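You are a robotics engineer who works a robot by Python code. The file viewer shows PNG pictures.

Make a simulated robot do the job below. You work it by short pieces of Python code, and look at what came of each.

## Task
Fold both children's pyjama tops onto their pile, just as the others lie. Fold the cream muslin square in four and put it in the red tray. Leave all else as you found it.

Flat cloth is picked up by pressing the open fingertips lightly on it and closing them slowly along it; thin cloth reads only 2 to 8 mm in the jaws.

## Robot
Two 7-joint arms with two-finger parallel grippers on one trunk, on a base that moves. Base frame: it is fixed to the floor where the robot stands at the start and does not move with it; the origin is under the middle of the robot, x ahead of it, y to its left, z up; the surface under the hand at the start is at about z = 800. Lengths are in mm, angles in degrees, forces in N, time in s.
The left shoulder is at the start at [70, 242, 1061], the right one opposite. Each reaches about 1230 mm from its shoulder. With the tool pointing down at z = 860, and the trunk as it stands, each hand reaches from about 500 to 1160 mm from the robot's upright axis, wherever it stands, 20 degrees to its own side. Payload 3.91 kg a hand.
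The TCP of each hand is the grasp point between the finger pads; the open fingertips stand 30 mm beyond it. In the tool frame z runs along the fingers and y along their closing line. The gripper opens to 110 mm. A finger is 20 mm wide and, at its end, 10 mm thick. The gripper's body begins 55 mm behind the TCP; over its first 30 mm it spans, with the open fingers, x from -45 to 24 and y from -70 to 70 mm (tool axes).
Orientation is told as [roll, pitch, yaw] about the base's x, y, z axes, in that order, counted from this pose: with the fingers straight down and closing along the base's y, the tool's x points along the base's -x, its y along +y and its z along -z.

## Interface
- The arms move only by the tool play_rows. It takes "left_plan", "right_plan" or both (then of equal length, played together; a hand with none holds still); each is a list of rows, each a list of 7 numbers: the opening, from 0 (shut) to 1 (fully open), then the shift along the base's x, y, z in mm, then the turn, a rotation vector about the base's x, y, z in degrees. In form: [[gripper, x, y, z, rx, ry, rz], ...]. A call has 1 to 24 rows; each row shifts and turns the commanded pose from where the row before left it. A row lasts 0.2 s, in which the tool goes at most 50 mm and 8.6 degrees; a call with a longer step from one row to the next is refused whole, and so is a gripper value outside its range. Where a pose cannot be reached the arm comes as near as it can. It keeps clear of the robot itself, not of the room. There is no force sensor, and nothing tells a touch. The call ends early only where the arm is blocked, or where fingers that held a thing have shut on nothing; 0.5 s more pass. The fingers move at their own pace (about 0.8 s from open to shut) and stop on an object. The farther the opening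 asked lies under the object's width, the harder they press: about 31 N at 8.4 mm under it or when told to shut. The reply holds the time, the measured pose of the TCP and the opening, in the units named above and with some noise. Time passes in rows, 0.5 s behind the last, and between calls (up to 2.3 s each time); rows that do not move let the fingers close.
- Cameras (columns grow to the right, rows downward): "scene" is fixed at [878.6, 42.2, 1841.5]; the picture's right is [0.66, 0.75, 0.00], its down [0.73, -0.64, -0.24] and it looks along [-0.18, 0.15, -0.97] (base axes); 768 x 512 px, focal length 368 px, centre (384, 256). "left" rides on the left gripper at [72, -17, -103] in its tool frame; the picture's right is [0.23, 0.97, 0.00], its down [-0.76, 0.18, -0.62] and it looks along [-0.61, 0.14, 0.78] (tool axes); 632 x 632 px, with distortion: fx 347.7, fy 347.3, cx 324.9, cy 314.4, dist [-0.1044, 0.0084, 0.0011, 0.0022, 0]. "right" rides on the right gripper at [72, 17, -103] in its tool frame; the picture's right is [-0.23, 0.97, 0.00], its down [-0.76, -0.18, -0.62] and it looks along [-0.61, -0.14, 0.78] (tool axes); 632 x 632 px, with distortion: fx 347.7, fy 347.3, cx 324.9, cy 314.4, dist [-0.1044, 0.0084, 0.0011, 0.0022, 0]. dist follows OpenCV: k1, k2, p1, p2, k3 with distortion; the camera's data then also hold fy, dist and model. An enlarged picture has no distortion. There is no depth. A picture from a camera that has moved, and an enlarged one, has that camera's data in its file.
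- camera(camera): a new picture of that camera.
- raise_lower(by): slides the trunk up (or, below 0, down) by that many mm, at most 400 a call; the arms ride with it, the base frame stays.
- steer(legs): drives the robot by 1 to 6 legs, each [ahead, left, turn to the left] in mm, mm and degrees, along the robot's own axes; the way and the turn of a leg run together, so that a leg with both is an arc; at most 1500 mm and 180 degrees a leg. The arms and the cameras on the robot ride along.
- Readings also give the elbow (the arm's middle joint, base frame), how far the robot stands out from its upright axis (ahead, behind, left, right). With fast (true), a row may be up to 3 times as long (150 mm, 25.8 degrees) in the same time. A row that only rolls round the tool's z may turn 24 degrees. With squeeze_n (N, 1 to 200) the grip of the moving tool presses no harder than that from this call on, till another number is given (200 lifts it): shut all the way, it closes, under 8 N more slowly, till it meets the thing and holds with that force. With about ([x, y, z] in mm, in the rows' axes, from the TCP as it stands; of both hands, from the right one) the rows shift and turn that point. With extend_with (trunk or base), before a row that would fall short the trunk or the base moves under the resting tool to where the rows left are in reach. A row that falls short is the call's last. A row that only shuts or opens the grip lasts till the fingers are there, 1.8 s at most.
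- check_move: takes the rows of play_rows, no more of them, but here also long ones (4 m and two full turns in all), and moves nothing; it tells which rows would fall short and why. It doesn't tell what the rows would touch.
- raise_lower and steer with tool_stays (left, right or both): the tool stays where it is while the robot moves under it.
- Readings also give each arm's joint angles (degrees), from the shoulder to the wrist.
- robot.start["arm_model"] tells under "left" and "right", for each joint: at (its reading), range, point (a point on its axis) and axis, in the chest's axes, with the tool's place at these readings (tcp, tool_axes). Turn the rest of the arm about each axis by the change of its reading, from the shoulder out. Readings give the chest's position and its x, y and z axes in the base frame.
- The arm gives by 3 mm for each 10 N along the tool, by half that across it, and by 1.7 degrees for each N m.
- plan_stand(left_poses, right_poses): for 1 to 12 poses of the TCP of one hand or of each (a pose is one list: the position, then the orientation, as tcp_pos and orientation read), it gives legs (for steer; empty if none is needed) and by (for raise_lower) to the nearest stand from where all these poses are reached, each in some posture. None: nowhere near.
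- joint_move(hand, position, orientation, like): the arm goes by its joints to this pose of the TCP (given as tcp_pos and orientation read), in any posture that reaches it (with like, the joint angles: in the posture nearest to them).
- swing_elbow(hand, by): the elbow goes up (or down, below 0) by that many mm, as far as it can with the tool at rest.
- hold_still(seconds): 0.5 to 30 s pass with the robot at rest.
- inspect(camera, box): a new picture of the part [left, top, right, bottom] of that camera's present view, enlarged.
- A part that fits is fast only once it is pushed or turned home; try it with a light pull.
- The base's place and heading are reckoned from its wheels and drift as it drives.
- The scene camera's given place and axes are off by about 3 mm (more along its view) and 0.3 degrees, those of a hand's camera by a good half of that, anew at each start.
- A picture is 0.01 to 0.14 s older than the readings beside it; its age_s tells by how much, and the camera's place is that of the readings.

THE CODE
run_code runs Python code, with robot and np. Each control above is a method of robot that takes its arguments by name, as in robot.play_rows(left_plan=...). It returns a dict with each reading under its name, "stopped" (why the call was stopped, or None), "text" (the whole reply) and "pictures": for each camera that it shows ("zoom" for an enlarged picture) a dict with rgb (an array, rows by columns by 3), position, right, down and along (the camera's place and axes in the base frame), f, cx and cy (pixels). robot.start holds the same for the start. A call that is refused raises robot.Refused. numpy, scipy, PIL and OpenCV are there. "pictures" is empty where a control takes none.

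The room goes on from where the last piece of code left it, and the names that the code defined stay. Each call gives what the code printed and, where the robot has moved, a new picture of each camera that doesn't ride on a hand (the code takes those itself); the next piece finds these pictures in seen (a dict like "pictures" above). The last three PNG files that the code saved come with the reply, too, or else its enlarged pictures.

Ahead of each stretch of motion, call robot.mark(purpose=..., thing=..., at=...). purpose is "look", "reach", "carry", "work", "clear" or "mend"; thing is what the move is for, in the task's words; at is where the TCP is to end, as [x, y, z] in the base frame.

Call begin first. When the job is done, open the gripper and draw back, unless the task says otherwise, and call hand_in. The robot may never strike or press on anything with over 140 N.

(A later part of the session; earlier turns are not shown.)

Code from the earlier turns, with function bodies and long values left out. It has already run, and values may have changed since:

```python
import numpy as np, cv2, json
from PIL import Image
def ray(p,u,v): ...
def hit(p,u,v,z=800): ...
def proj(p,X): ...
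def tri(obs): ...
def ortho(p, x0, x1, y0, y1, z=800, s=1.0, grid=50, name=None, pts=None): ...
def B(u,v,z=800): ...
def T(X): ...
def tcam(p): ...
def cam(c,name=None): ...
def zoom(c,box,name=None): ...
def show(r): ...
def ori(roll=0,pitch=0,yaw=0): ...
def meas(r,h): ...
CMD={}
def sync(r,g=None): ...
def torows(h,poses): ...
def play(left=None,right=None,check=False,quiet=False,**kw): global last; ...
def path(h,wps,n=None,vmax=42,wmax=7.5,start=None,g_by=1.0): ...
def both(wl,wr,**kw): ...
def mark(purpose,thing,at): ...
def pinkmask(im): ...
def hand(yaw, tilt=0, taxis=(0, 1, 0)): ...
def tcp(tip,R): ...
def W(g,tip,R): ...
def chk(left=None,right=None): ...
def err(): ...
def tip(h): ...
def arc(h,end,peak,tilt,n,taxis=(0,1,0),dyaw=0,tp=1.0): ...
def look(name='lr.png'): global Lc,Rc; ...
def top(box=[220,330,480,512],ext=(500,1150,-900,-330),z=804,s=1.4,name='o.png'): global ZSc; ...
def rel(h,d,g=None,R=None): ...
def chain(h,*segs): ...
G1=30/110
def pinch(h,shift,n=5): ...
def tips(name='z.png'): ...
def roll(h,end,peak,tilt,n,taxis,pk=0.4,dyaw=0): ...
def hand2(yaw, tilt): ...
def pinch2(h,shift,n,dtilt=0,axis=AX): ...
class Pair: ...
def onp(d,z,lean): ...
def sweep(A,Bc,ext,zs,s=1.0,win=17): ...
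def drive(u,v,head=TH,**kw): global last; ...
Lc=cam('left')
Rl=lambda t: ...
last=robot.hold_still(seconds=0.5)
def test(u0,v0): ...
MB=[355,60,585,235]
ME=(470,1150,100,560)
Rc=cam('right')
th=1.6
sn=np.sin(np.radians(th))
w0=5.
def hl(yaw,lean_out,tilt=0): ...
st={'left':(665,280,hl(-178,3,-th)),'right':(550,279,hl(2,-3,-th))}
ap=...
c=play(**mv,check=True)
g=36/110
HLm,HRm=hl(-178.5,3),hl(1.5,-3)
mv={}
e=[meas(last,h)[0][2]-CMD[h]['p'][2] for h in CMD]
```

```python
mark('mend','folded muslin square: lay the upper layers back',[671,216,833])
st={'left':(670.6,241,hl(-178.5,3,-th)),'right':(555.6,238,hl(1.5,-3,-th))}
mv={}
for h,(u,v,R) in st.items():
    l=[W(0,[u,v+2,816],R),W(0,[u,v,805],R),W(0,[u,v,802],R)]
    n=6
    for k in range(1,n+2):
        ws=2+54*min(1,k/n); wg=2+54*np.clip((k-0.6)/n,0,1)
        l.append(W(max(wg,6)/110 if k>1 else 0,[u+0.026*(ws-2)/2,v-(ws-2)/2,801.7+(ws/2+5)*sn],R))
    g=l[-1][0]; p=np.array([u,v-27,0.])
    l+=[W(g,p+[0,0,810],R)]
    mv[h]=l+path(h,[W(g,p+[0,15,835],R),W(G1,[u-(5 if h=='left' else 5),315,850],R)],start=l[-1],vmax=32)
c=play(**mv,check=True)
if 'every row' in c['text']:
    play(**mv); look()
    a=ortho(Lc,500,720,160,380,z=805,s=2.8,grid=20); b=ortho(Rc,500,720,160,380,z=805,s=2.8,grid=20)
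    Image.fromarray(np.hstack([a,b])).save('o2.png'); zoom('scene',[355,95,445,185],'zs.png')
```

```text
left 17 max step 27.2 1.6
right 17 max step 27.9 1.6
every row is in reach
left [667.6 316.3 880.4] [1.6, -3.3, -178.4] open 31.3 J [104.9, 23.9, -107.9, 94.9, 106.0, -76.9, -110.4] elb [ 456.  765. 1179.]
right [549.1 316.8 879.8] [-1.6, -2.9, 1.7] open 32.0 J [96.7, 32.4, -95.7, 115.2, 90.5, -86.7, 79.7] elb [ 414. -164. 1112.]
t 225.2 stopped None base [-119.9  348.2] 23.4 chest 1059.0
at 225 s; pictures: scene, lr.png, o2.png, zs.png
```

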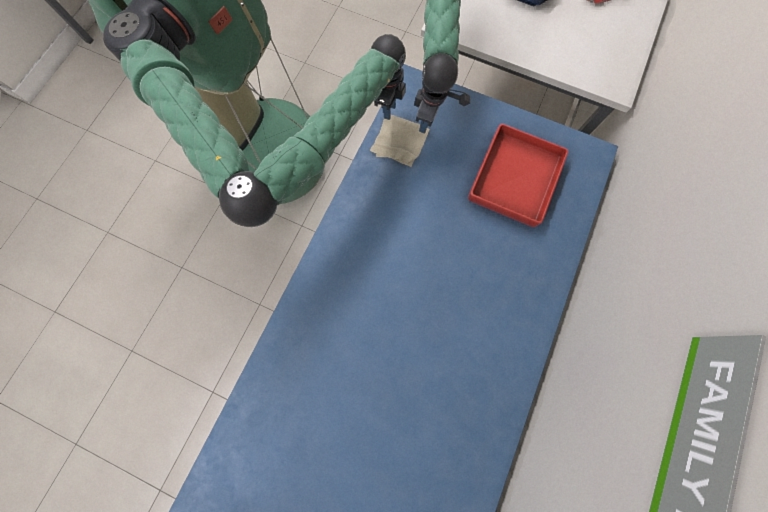

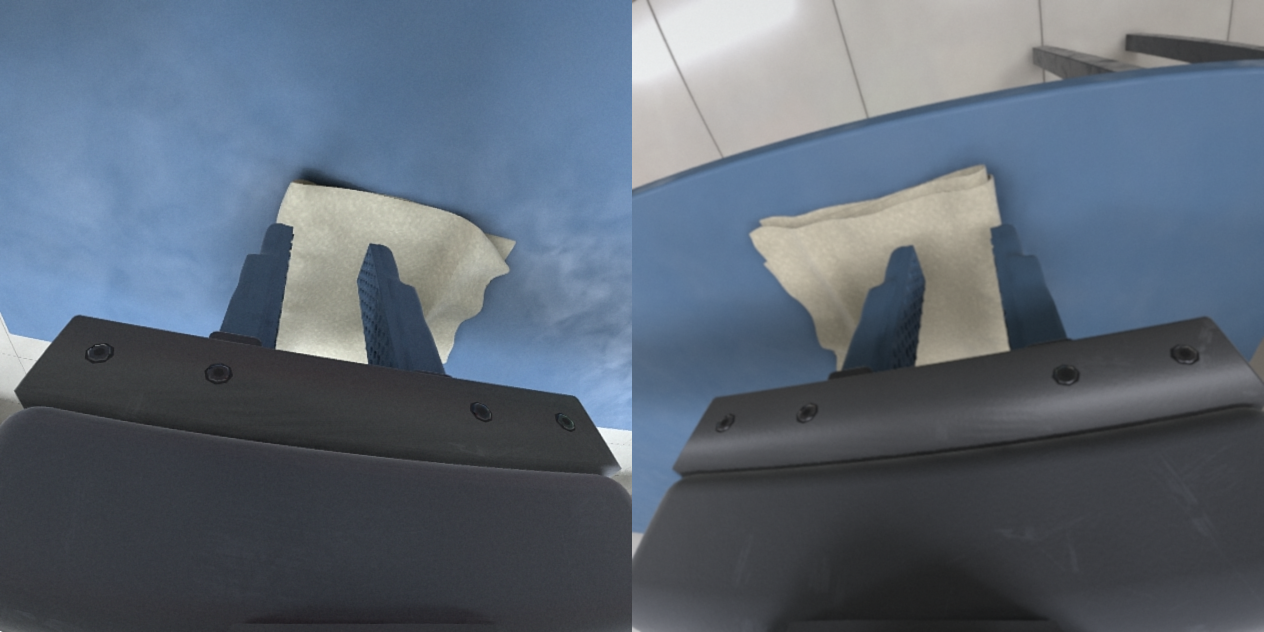

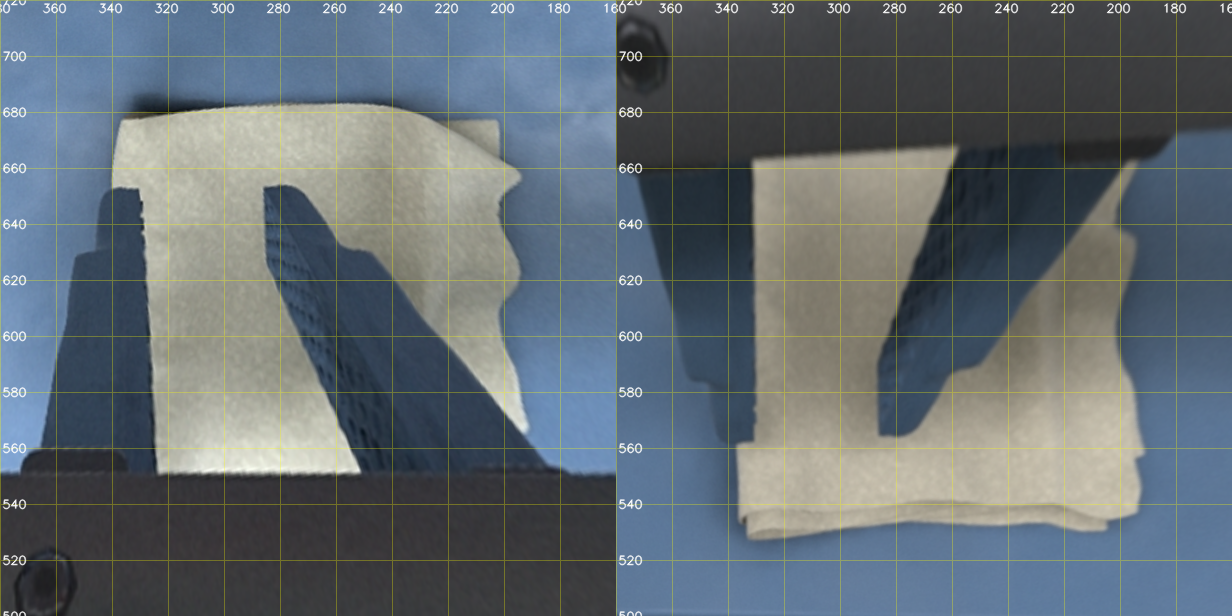

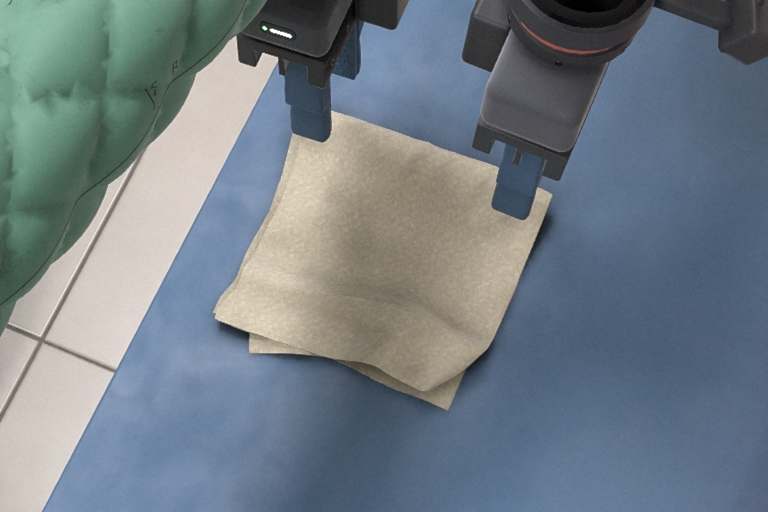

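```python
mark('reach','folded muslin square: folded end',[667,327,830])
g=37/110; HLm,HRm=hl(-179.5,3,-3.3),hl(0.5,-3,-3.3); mv={}
for h,p,R in (('left',[665,326,0],HLm),('right',[550,324,0],HRm)):
    p=np.array(p,float); mv[h]=path(h,[W(g,p+[0,0,813],R)],n=4)+[W(g,p+[0,0,804],R),W(g,p+[0,0,799.7],R)]
play(**mv); err(); look('lr0.png')
e=[meas(last,h)[0][2]-CMD[h]['p'][2] for h in CMD]
if min(e)>1.0 and max(e)<5:
    play(left=pinch2('left',[0,-14,0],7,-2),right=pinch2('right',[0,-14,0],7,-2)); err(); tips(); look()
```

```text
left [667.2 327.9 831.8] [2.9, -3.1, -179.5] open 36.0 J [101.7, 25.1, -109.0, 95.6, 103.0, -73.4, -111.6] elb [ 458.  776. 1151.]
right [548.7 326.5 832.1] [-3.3, -3.1, 0.4] open 37.7 J [94.4, 30.4, -98.7, 114.3, 86.7, -85.4, 82.4] elb [ 425. -148. 1093.]
t 226.9 stopped None base [-120.   348.1] 23.4 chest 1060.2
{'left': array([0.6, 0.2, 2.2]), 'right': array([0.3, 0.8, 2.5])}
left [666.2 314.5 831.8] [5.1, -3.2, -179.9] open 7.8 J [101.6, 24.6, -108.8, 95.3, 104.0, -71.5, -111.9] elb [ 460.  771. 1150.]
right [549.1 314.7 832.6] [-5.5, -2.9, 0.7] open 10.5 J [95.0, 30.8, -99.2, 114.3, 87.0, -87.2, 81.7] elb [ 422. -152. 1096.]
t 228.8 stopped None base [-120.   348.1] 23.4 chest 1058.5
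{'left': array([-0.4, -0.2,  2.3]), 'right': array([0.7, 1.9, 3.1])}
at 229 s; pictures: scene, lr0.png, z.png, lr.png
```

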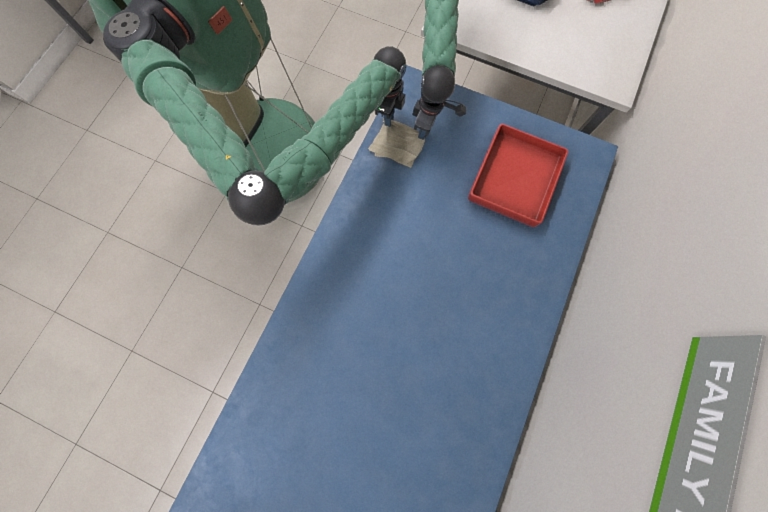

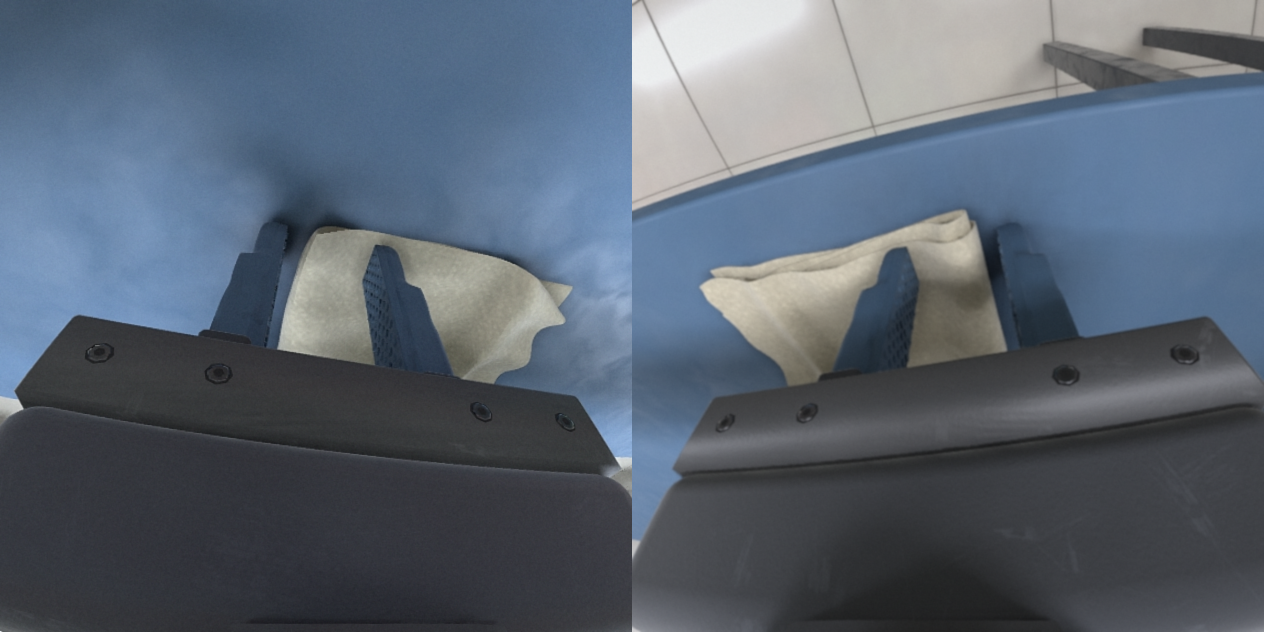

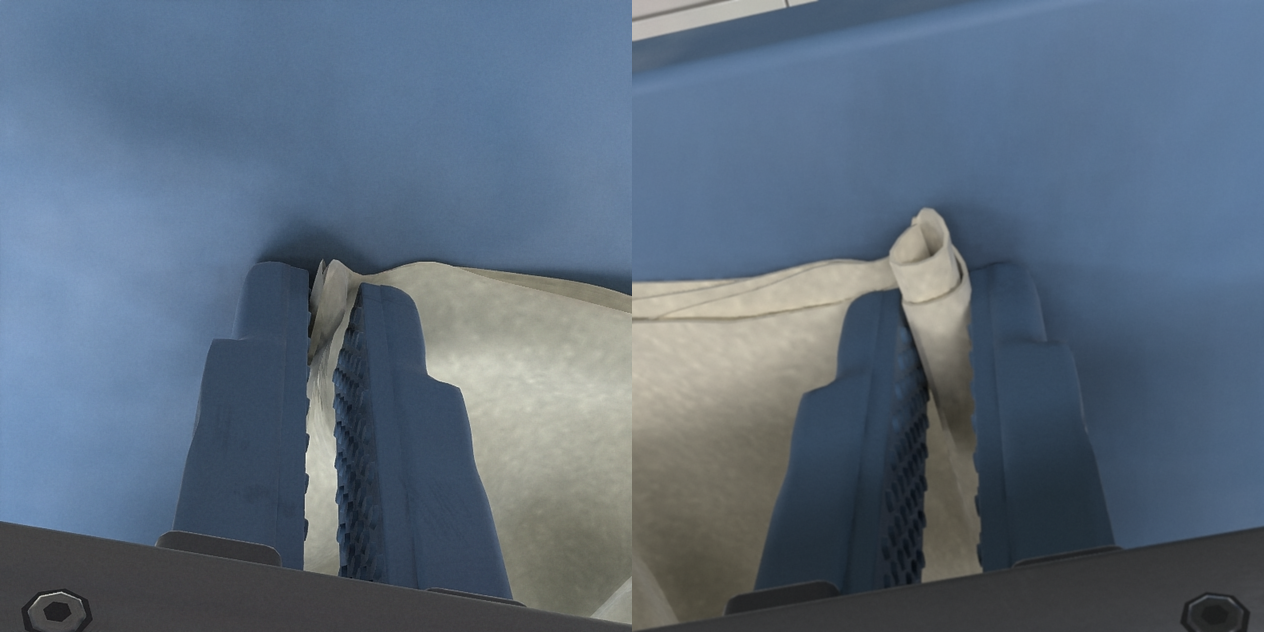

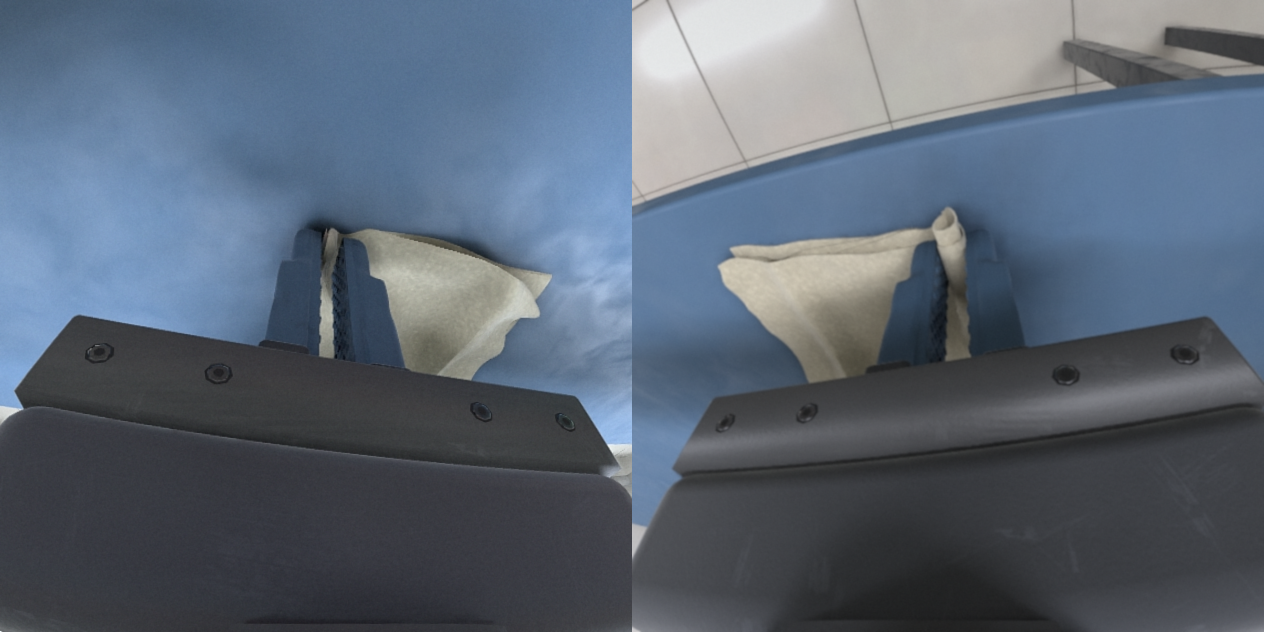

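```python
mark('carry','folded muslin square to the red tray',[1037,345,845])
def pairpath(wps,vmax=28):
    # wps: (mid tip position, tilt about +u); both hands shift alike
    m0=(tip('left')+tip('right'))/2; off={h:tip(h)-m0 for h in CMD}
    mk=lambda h,m,t: W(0,np.array(m,float)+off[h],hl(-179.5,3,t) if h=='left' else hl(0.5,-3,t))
    return both([mk('left',m,t) for m,t in wps],[mk('right',m,t) for m,t in wps],vmax=vmax)
mv=pairpath([([609,296,860],-3),([640,272,935],0),([780,240,985],0)])
c=play(**mv,check=True)
if 'every row' in c['text']:
    play(**mv); look(); tips(); zoom('scene',[400,90,520,210],'zs.png')
```

```text
left 13 max step 26.9 1.1
right 13 max step 26.9 1.1
every row is in reach
left [ 839.   240.6 1015.4] [0.0, -3.1, -179.7] open 3.1 J [106.5, 5.6, -103.8, 55.1, 112.2, -91.2, -130.9] elb [ 479.  595. 1207.]
right [ 720.9  239.4 1015.2] [-0.2, -2.7, 0.6] open 9.5 J [102.8, 32.1, -91.6, 91.5, 97.9, -93.4, 57.6] elb [ 406. -162. 1166.]
t 232.2 stopped None base [-120.   348.1] 23.4 chest 1060.3
at 233 s; pictures: scene, lr.png, z.png, zs.png
```

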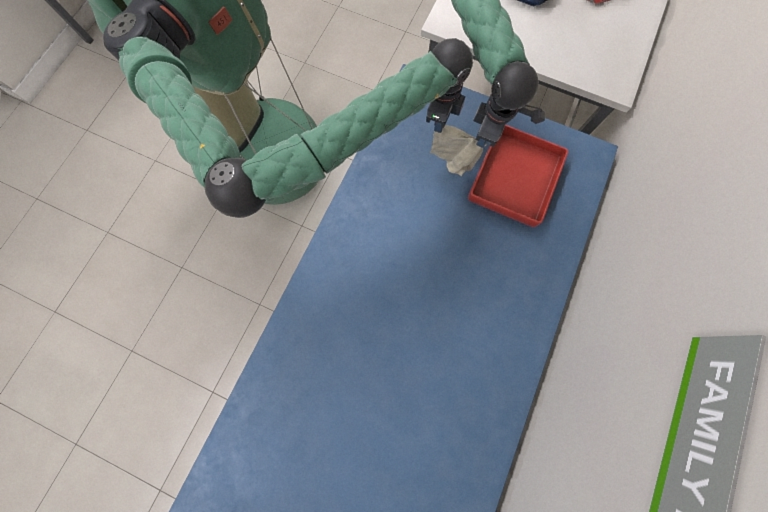

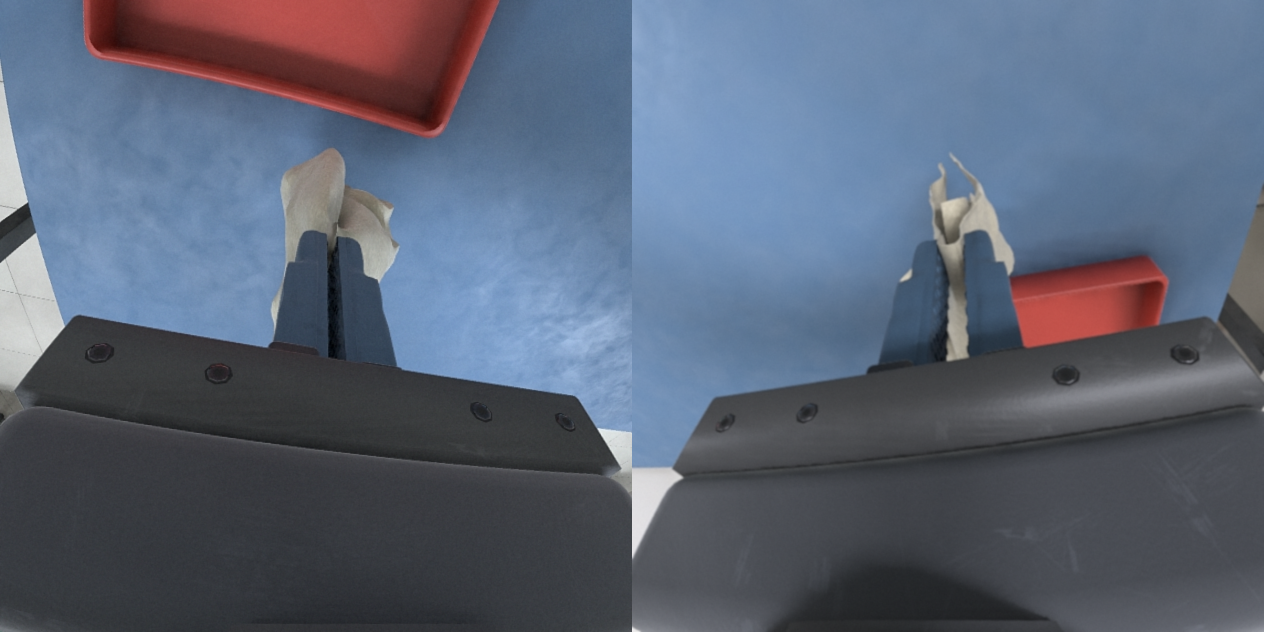

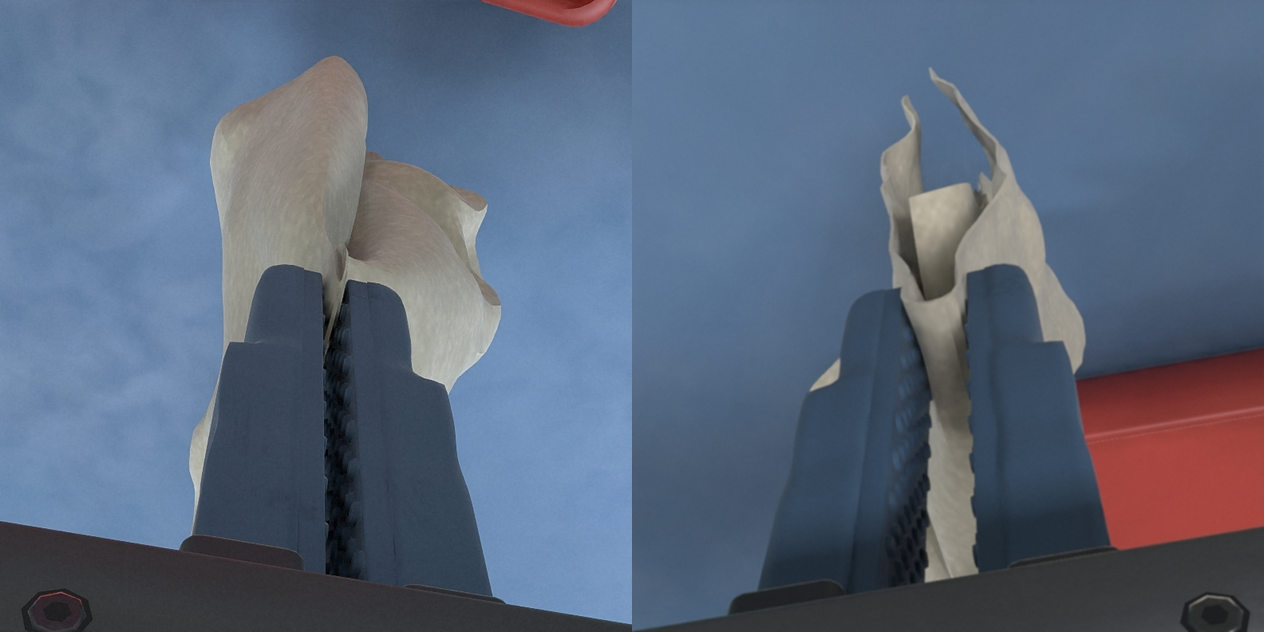

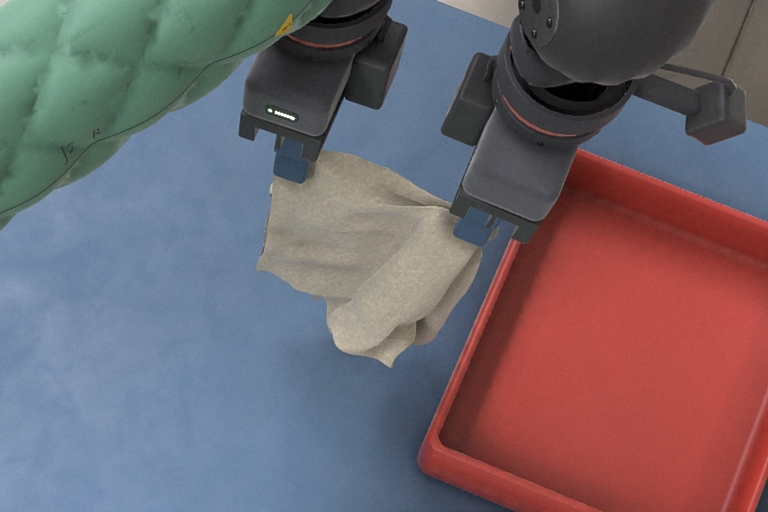

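```python
A=zoom('left',[260,130,420,290]); Bz=zoom('right',[255,135,395,275]); Image.fromarray(np.hstack([A['rgb'],Bz['rgb']])).save('z.png')
Zs=zoom('scene',[420,112,500,182],'zs.png')
print(tip('left'),tip('right'),Rc['position'],Lc['position'])
```

```text
[837.5 241.  985. ] [722.5 239.  985. ] [ 643.73241362  255.84835285 1114.        ] [ 916.85974038  258.82045218 1115.        ]
at 233 s; pictures: z.png, zs.png
```

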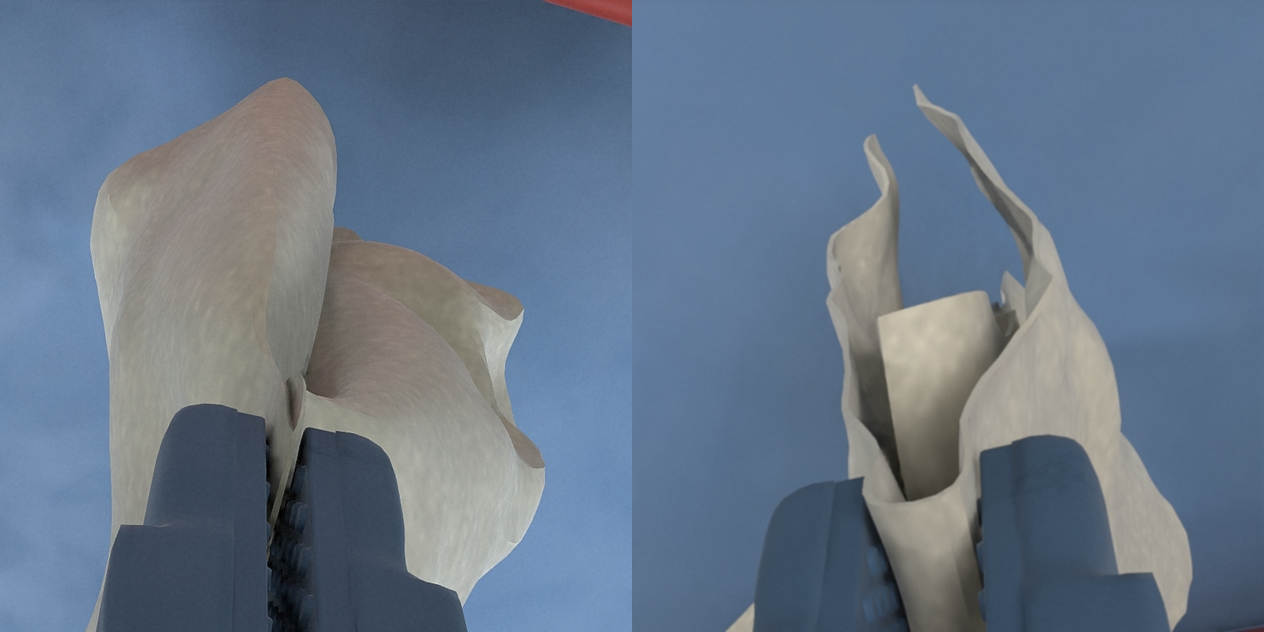

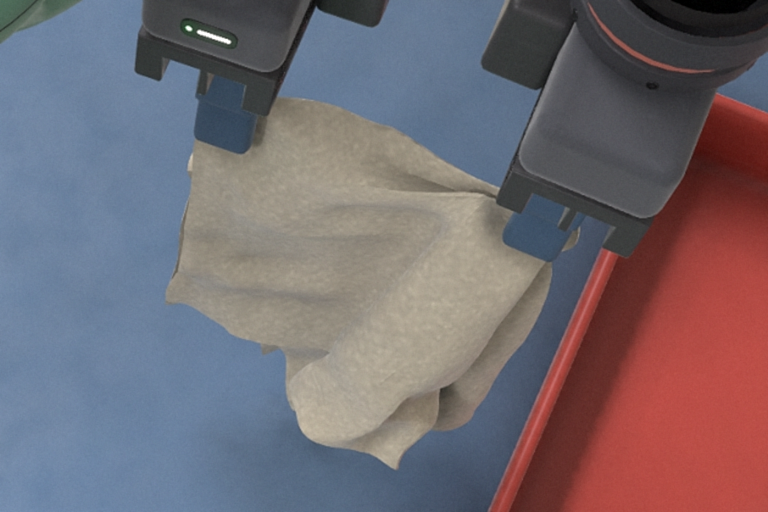

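```python
look()
top(MB,ME)
tips()
```

```text
at 233 s; pictures: lr.png, o.png, z.png
```

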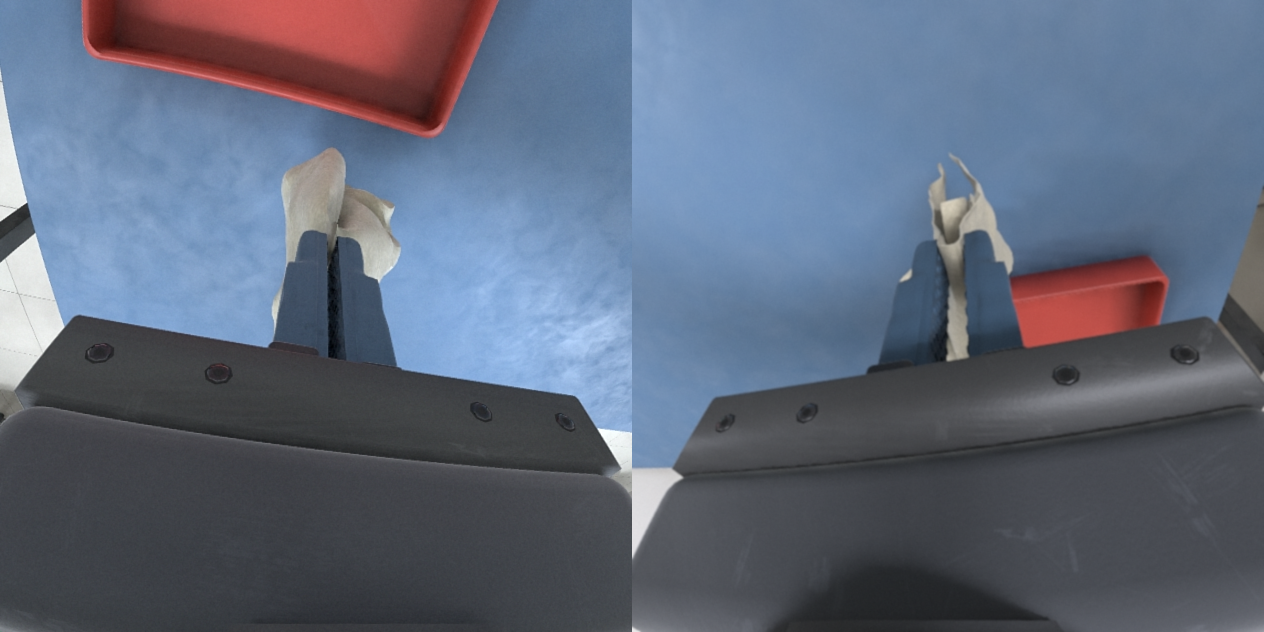

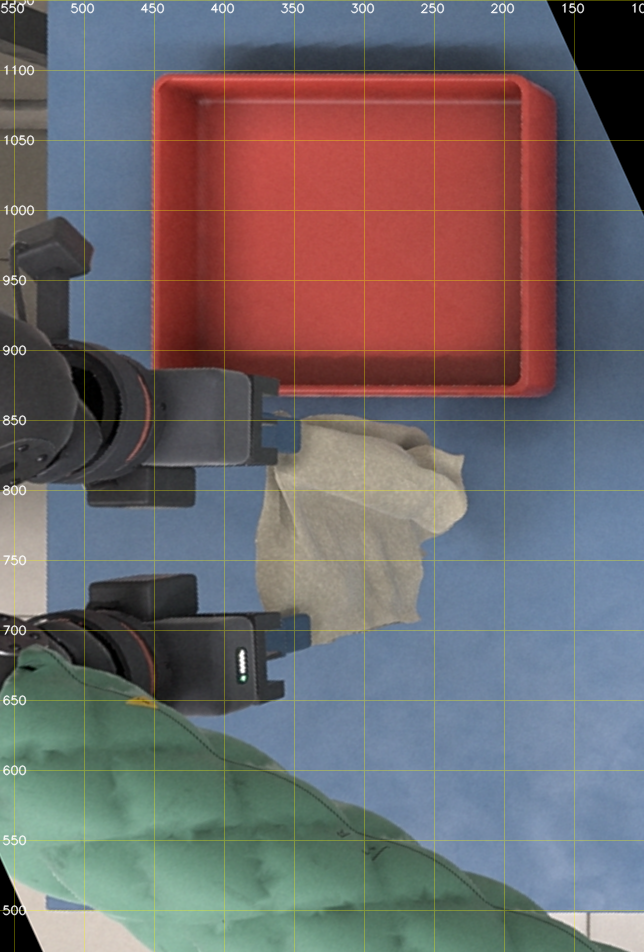

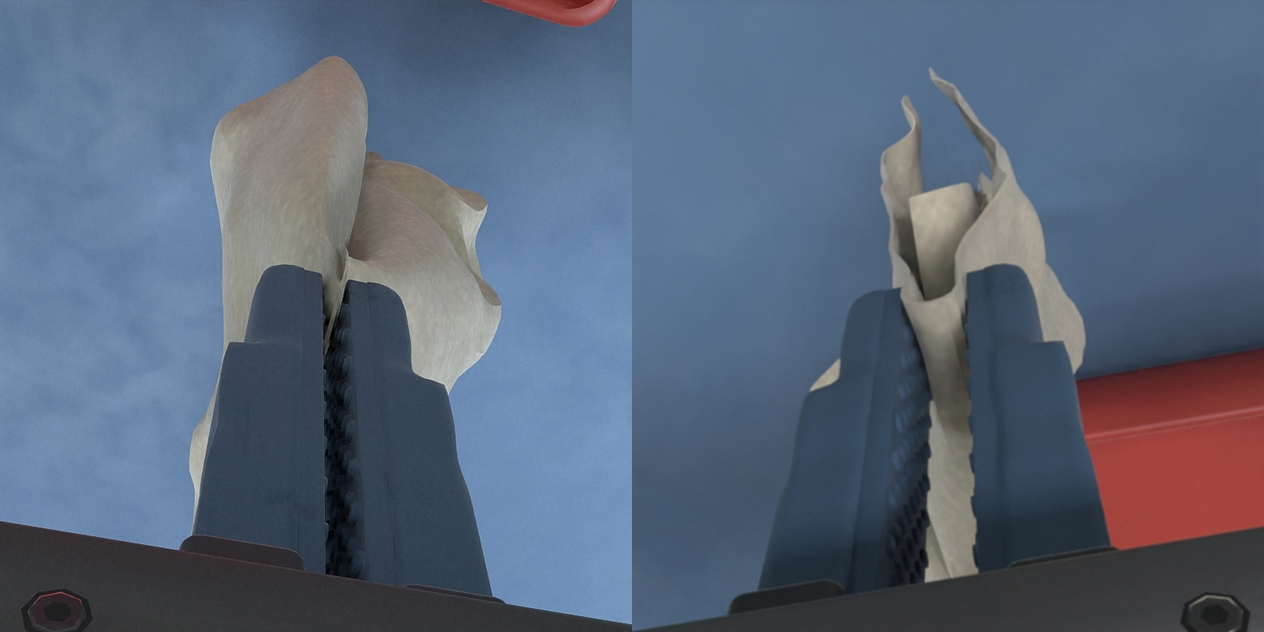

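```python
print(last['text'])
a=zoom('left',[260,130,420,290]); b=zoom('right',[250,140,400,290])
Image.fromarray(np.hstack([a['rgb'],b['rgb']])).save('z.png')
S=cam('scene','s.png')
uv=proj(S,np.array([780,240,920.])); print(uv)
zs=zoom('scene',[uv[0]-65,uv[1]-45,uv[0]+65,uv[1]+45],'zs.png')
```

```text
t: 232.2
left_tcp_pos: [662.7, 568.0, 1015.4]
left_orientation: [0.0, -3.1, -155.1]
left_opening: 3.1
left_joint angles: [106.5, 5.6, -103.8, 55.1, 112.2, -91.2, -130.9]
left_elbow: [188.0, 740.0, 1207.0]
right_tcp_pos: [555.8, 517.8, 1015.2]
right_orientation: [-0.2, -2.7, 25.2]
right_opening: 9.5
right_joint angles: [102.8, 32.1, -91.6, 91.5, 97.9, -93.4, 57.6]
right_elbow: [437.0, 22.0, 1166.0]
left joints allow a turn about the tool's z of: [40.0, -310.0]
right joints allow a turn about the tool's z of: [110.0, -220.0]
trunk travel left (down, up): [-506.0, 434.0]
robot x, y, heading: [-254.0, 266.6, 23.4]
stands out: [1070.0, 270.0, 350.0, 580.0]
chest position: [-240.6, 271.1, 1060.3]
chest axes: [[0.9182, 0.3959, -0.0121], [-0.3959, 0.9183, 0.0016], [0.0117, 0.0033, 0.9999]]
[456.33997379 147.85300558]
at 233 s; pictures: z.png, s.png, zs.png
```

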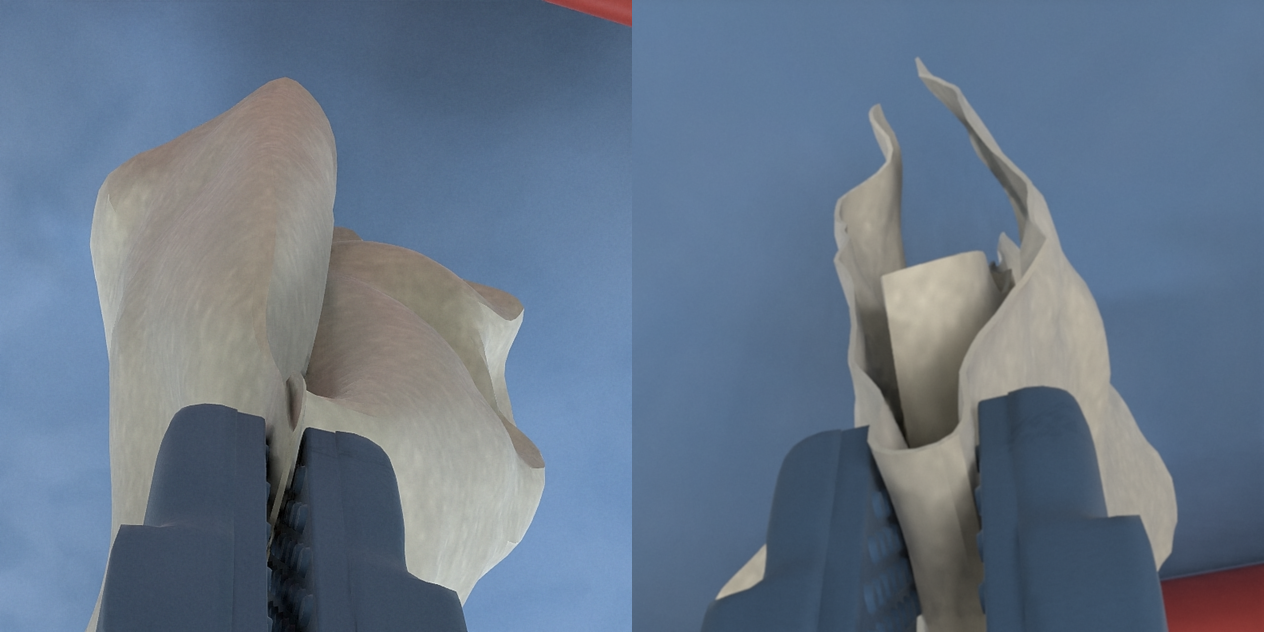

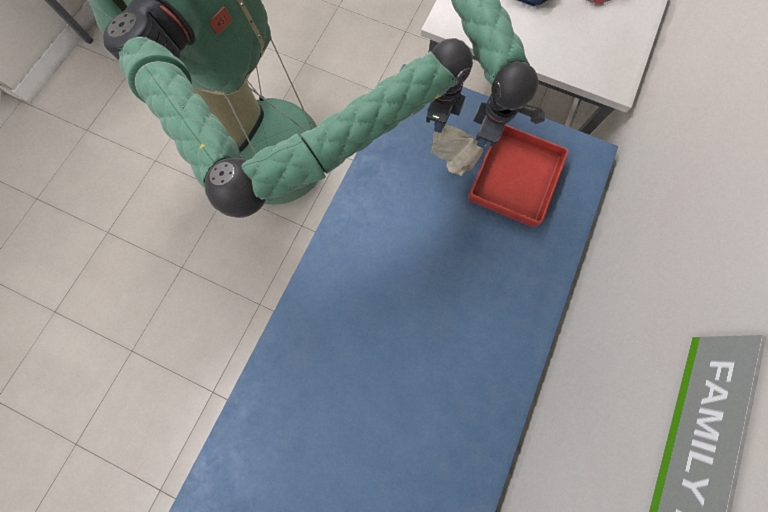

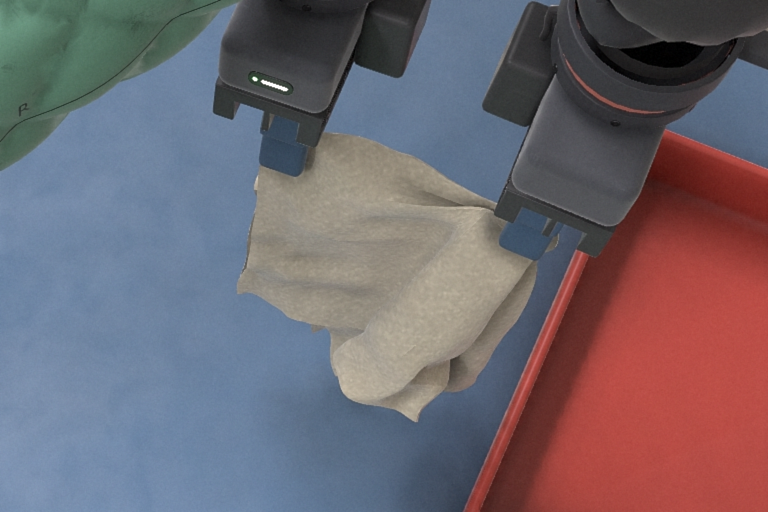

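```python
wps=[((765,248,945),4),((750,190,880),10),((745,115,830),15),((745,45,811),15)]
P=pairpath(wps,vmax=26)
r=play(**P,check=True)
```

```text
left 14 max step 24.5 2.3
right 14 max step 24.5 2.3
left hand would fall short: row 13, 14 (row 13: joint 2 at its end (1 is at the shoulder); short by 9.0 mm and 0.0 degrees; no clear posture reaches the last pose from here; it does with the base 100.0 mm ahead and 0.0 to the left; it does with the tool turned by [12.0, -26.0, -8.0] degrees about the base axes; with extend_with the robot looks for a place from which the rows are in reach)
at 233 s; pictures: scene
```

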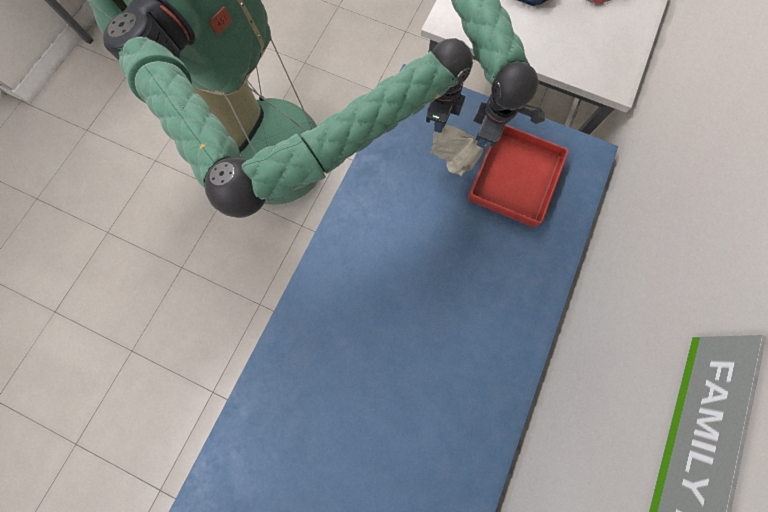

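```python
wps=[((755,268,945),4),((730,222,882),10),((720,150,830),15),((720,80,811),15)]
P=pairpath(wps,vmax=26)
r=play(**P,check=True)
```

```text
left 14 max step 24.8 2.1
right 14 max step 24.8 2.1
every row is in reach
at 233 s; pictures: scene
```

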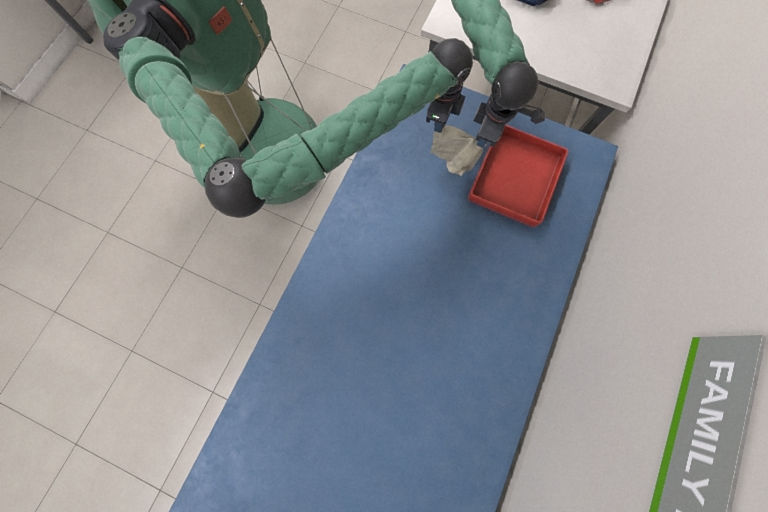

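```python
mark('mend','cream muslin square',(720,80,841))
play(**P); err(); look(); 
MB2=[340,70,570,245]; ME2=(480,1120,-60,460)
top(MB2,ME2,z=803,s=1.5)
```

```text
left [779.5  73.  839.9] [-14.8, -2.8, -178.7] open 3.1 J [97.6, -14.1, -112.8, 43.1, 107.2, -92.3, -123.7] elb [ 466.  413. 1116.]
right [661.3  71.6 839.3] [15.1, -2.9, -0.2] open 9.5 J [88.4, 54.4, -91.0, 104.0, 96.0, -74.7, 47.0] elb [ 282. -322. 1051.]
t 235.8 stopped None base [-120.   348.1] 23.4 chest 1060.6
{'left': array([ 0.5, -0.2, -0. ]), 'right': array([ 0.4,  0.4, -0.6])}
at 236 s; pictures: scene, lr.png, o.png
```

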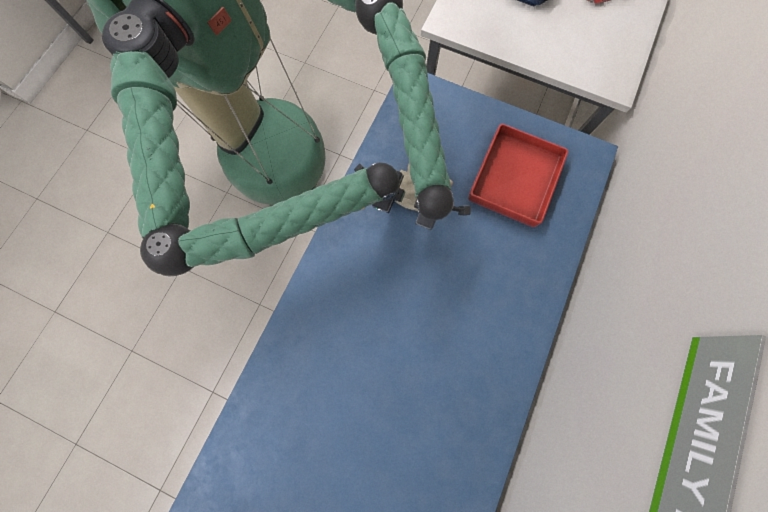

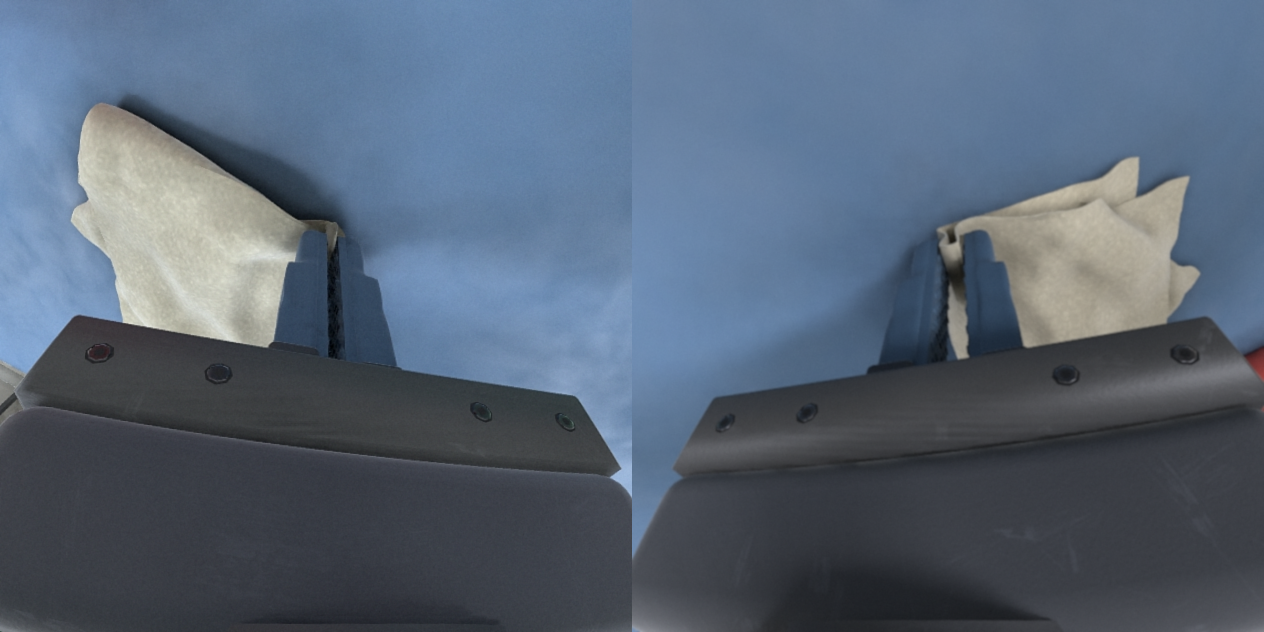

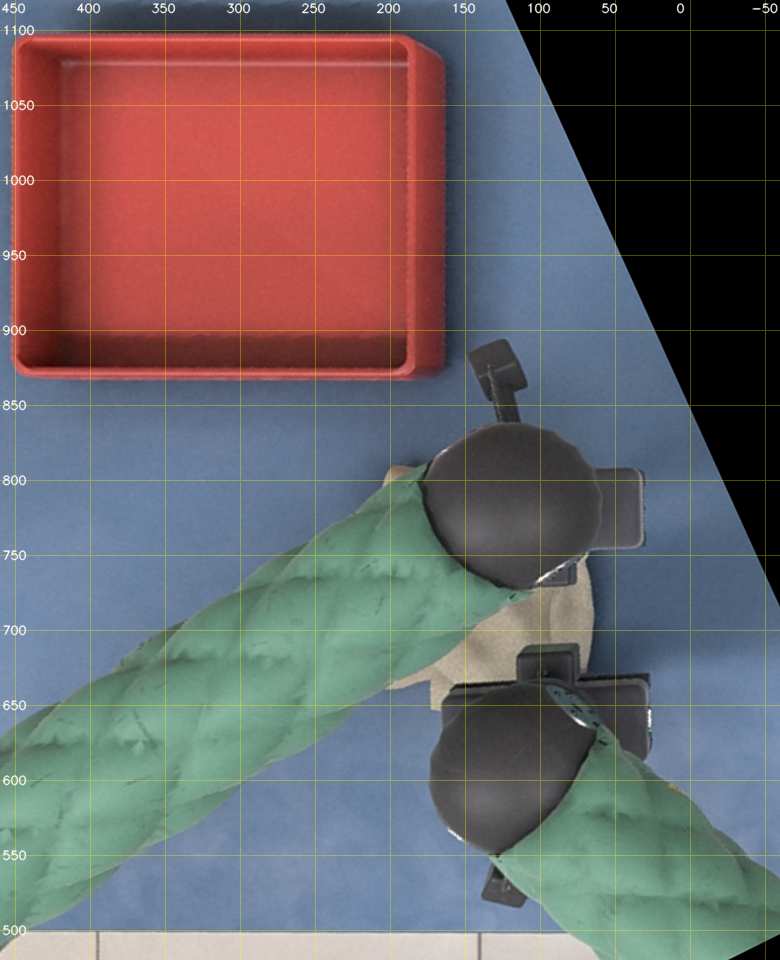

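```python
mark('clear','cream muslin square',(720,235,945))
g=32/110
play(left=[rel('left',(0,-3,0),g*0.6),rel('left',(0,-7,1),g),rel('left',(0,-8,2),g)],right=[rel('right',(0,-3,0),g*0.7),rel('right',(0,-7,1),g),rel('right',(0,-8,2),g)],quiet=True)
wl=[W(g,(778,66,850),hl(-179.5,3,12)),W(g,(783,130,900),hl(-179.5,3,6)),W(g,(790,235,915),hl(-179.5,3,0))]
wr=[W(g,(662,66,850),hl(0.5,-3,12)),W(g,(662,130,900),hl(0.5,-3,6)),W(g,(665,235,915),hl(0.5,-3,0))]
P=both(wl,wr,vmax=36)
r=play(**P,check=True)
if 'every row' in r['text']:
    play(**P); err(); look()
    top([350,120,500,240],(570,890,0,320),z=803,s=3)
```

```text
left 9 max step 32.2 2.7
right 9 max step 32.1 2.7
every row is in reach
left [792.  234.4 944.8] [0.1, -2.9, -179.6] open 32.0 J [104.4, 9.5, -105.1, 67.3, 110.0, -85.2, -123.5] elb [ 483.  631. 1185.]
right [663.4 234.4 944.5] [-0.1, -2.9, 0.4] open 31.6 J [98.9, 36.5, -92.6, 102.2, 94.2, -89.7, 63.9] elb [ 391. -198. 1129.]
t 239.2 stopped None base [-120.   348.1] 23.4 chest 1059.8
{'left': array([ 0.4, -0.6, -0.2]), 'right': array([-0. , -0.6, -0.5])}
at 239 s; pictures: scene, lr.png, o.png
```

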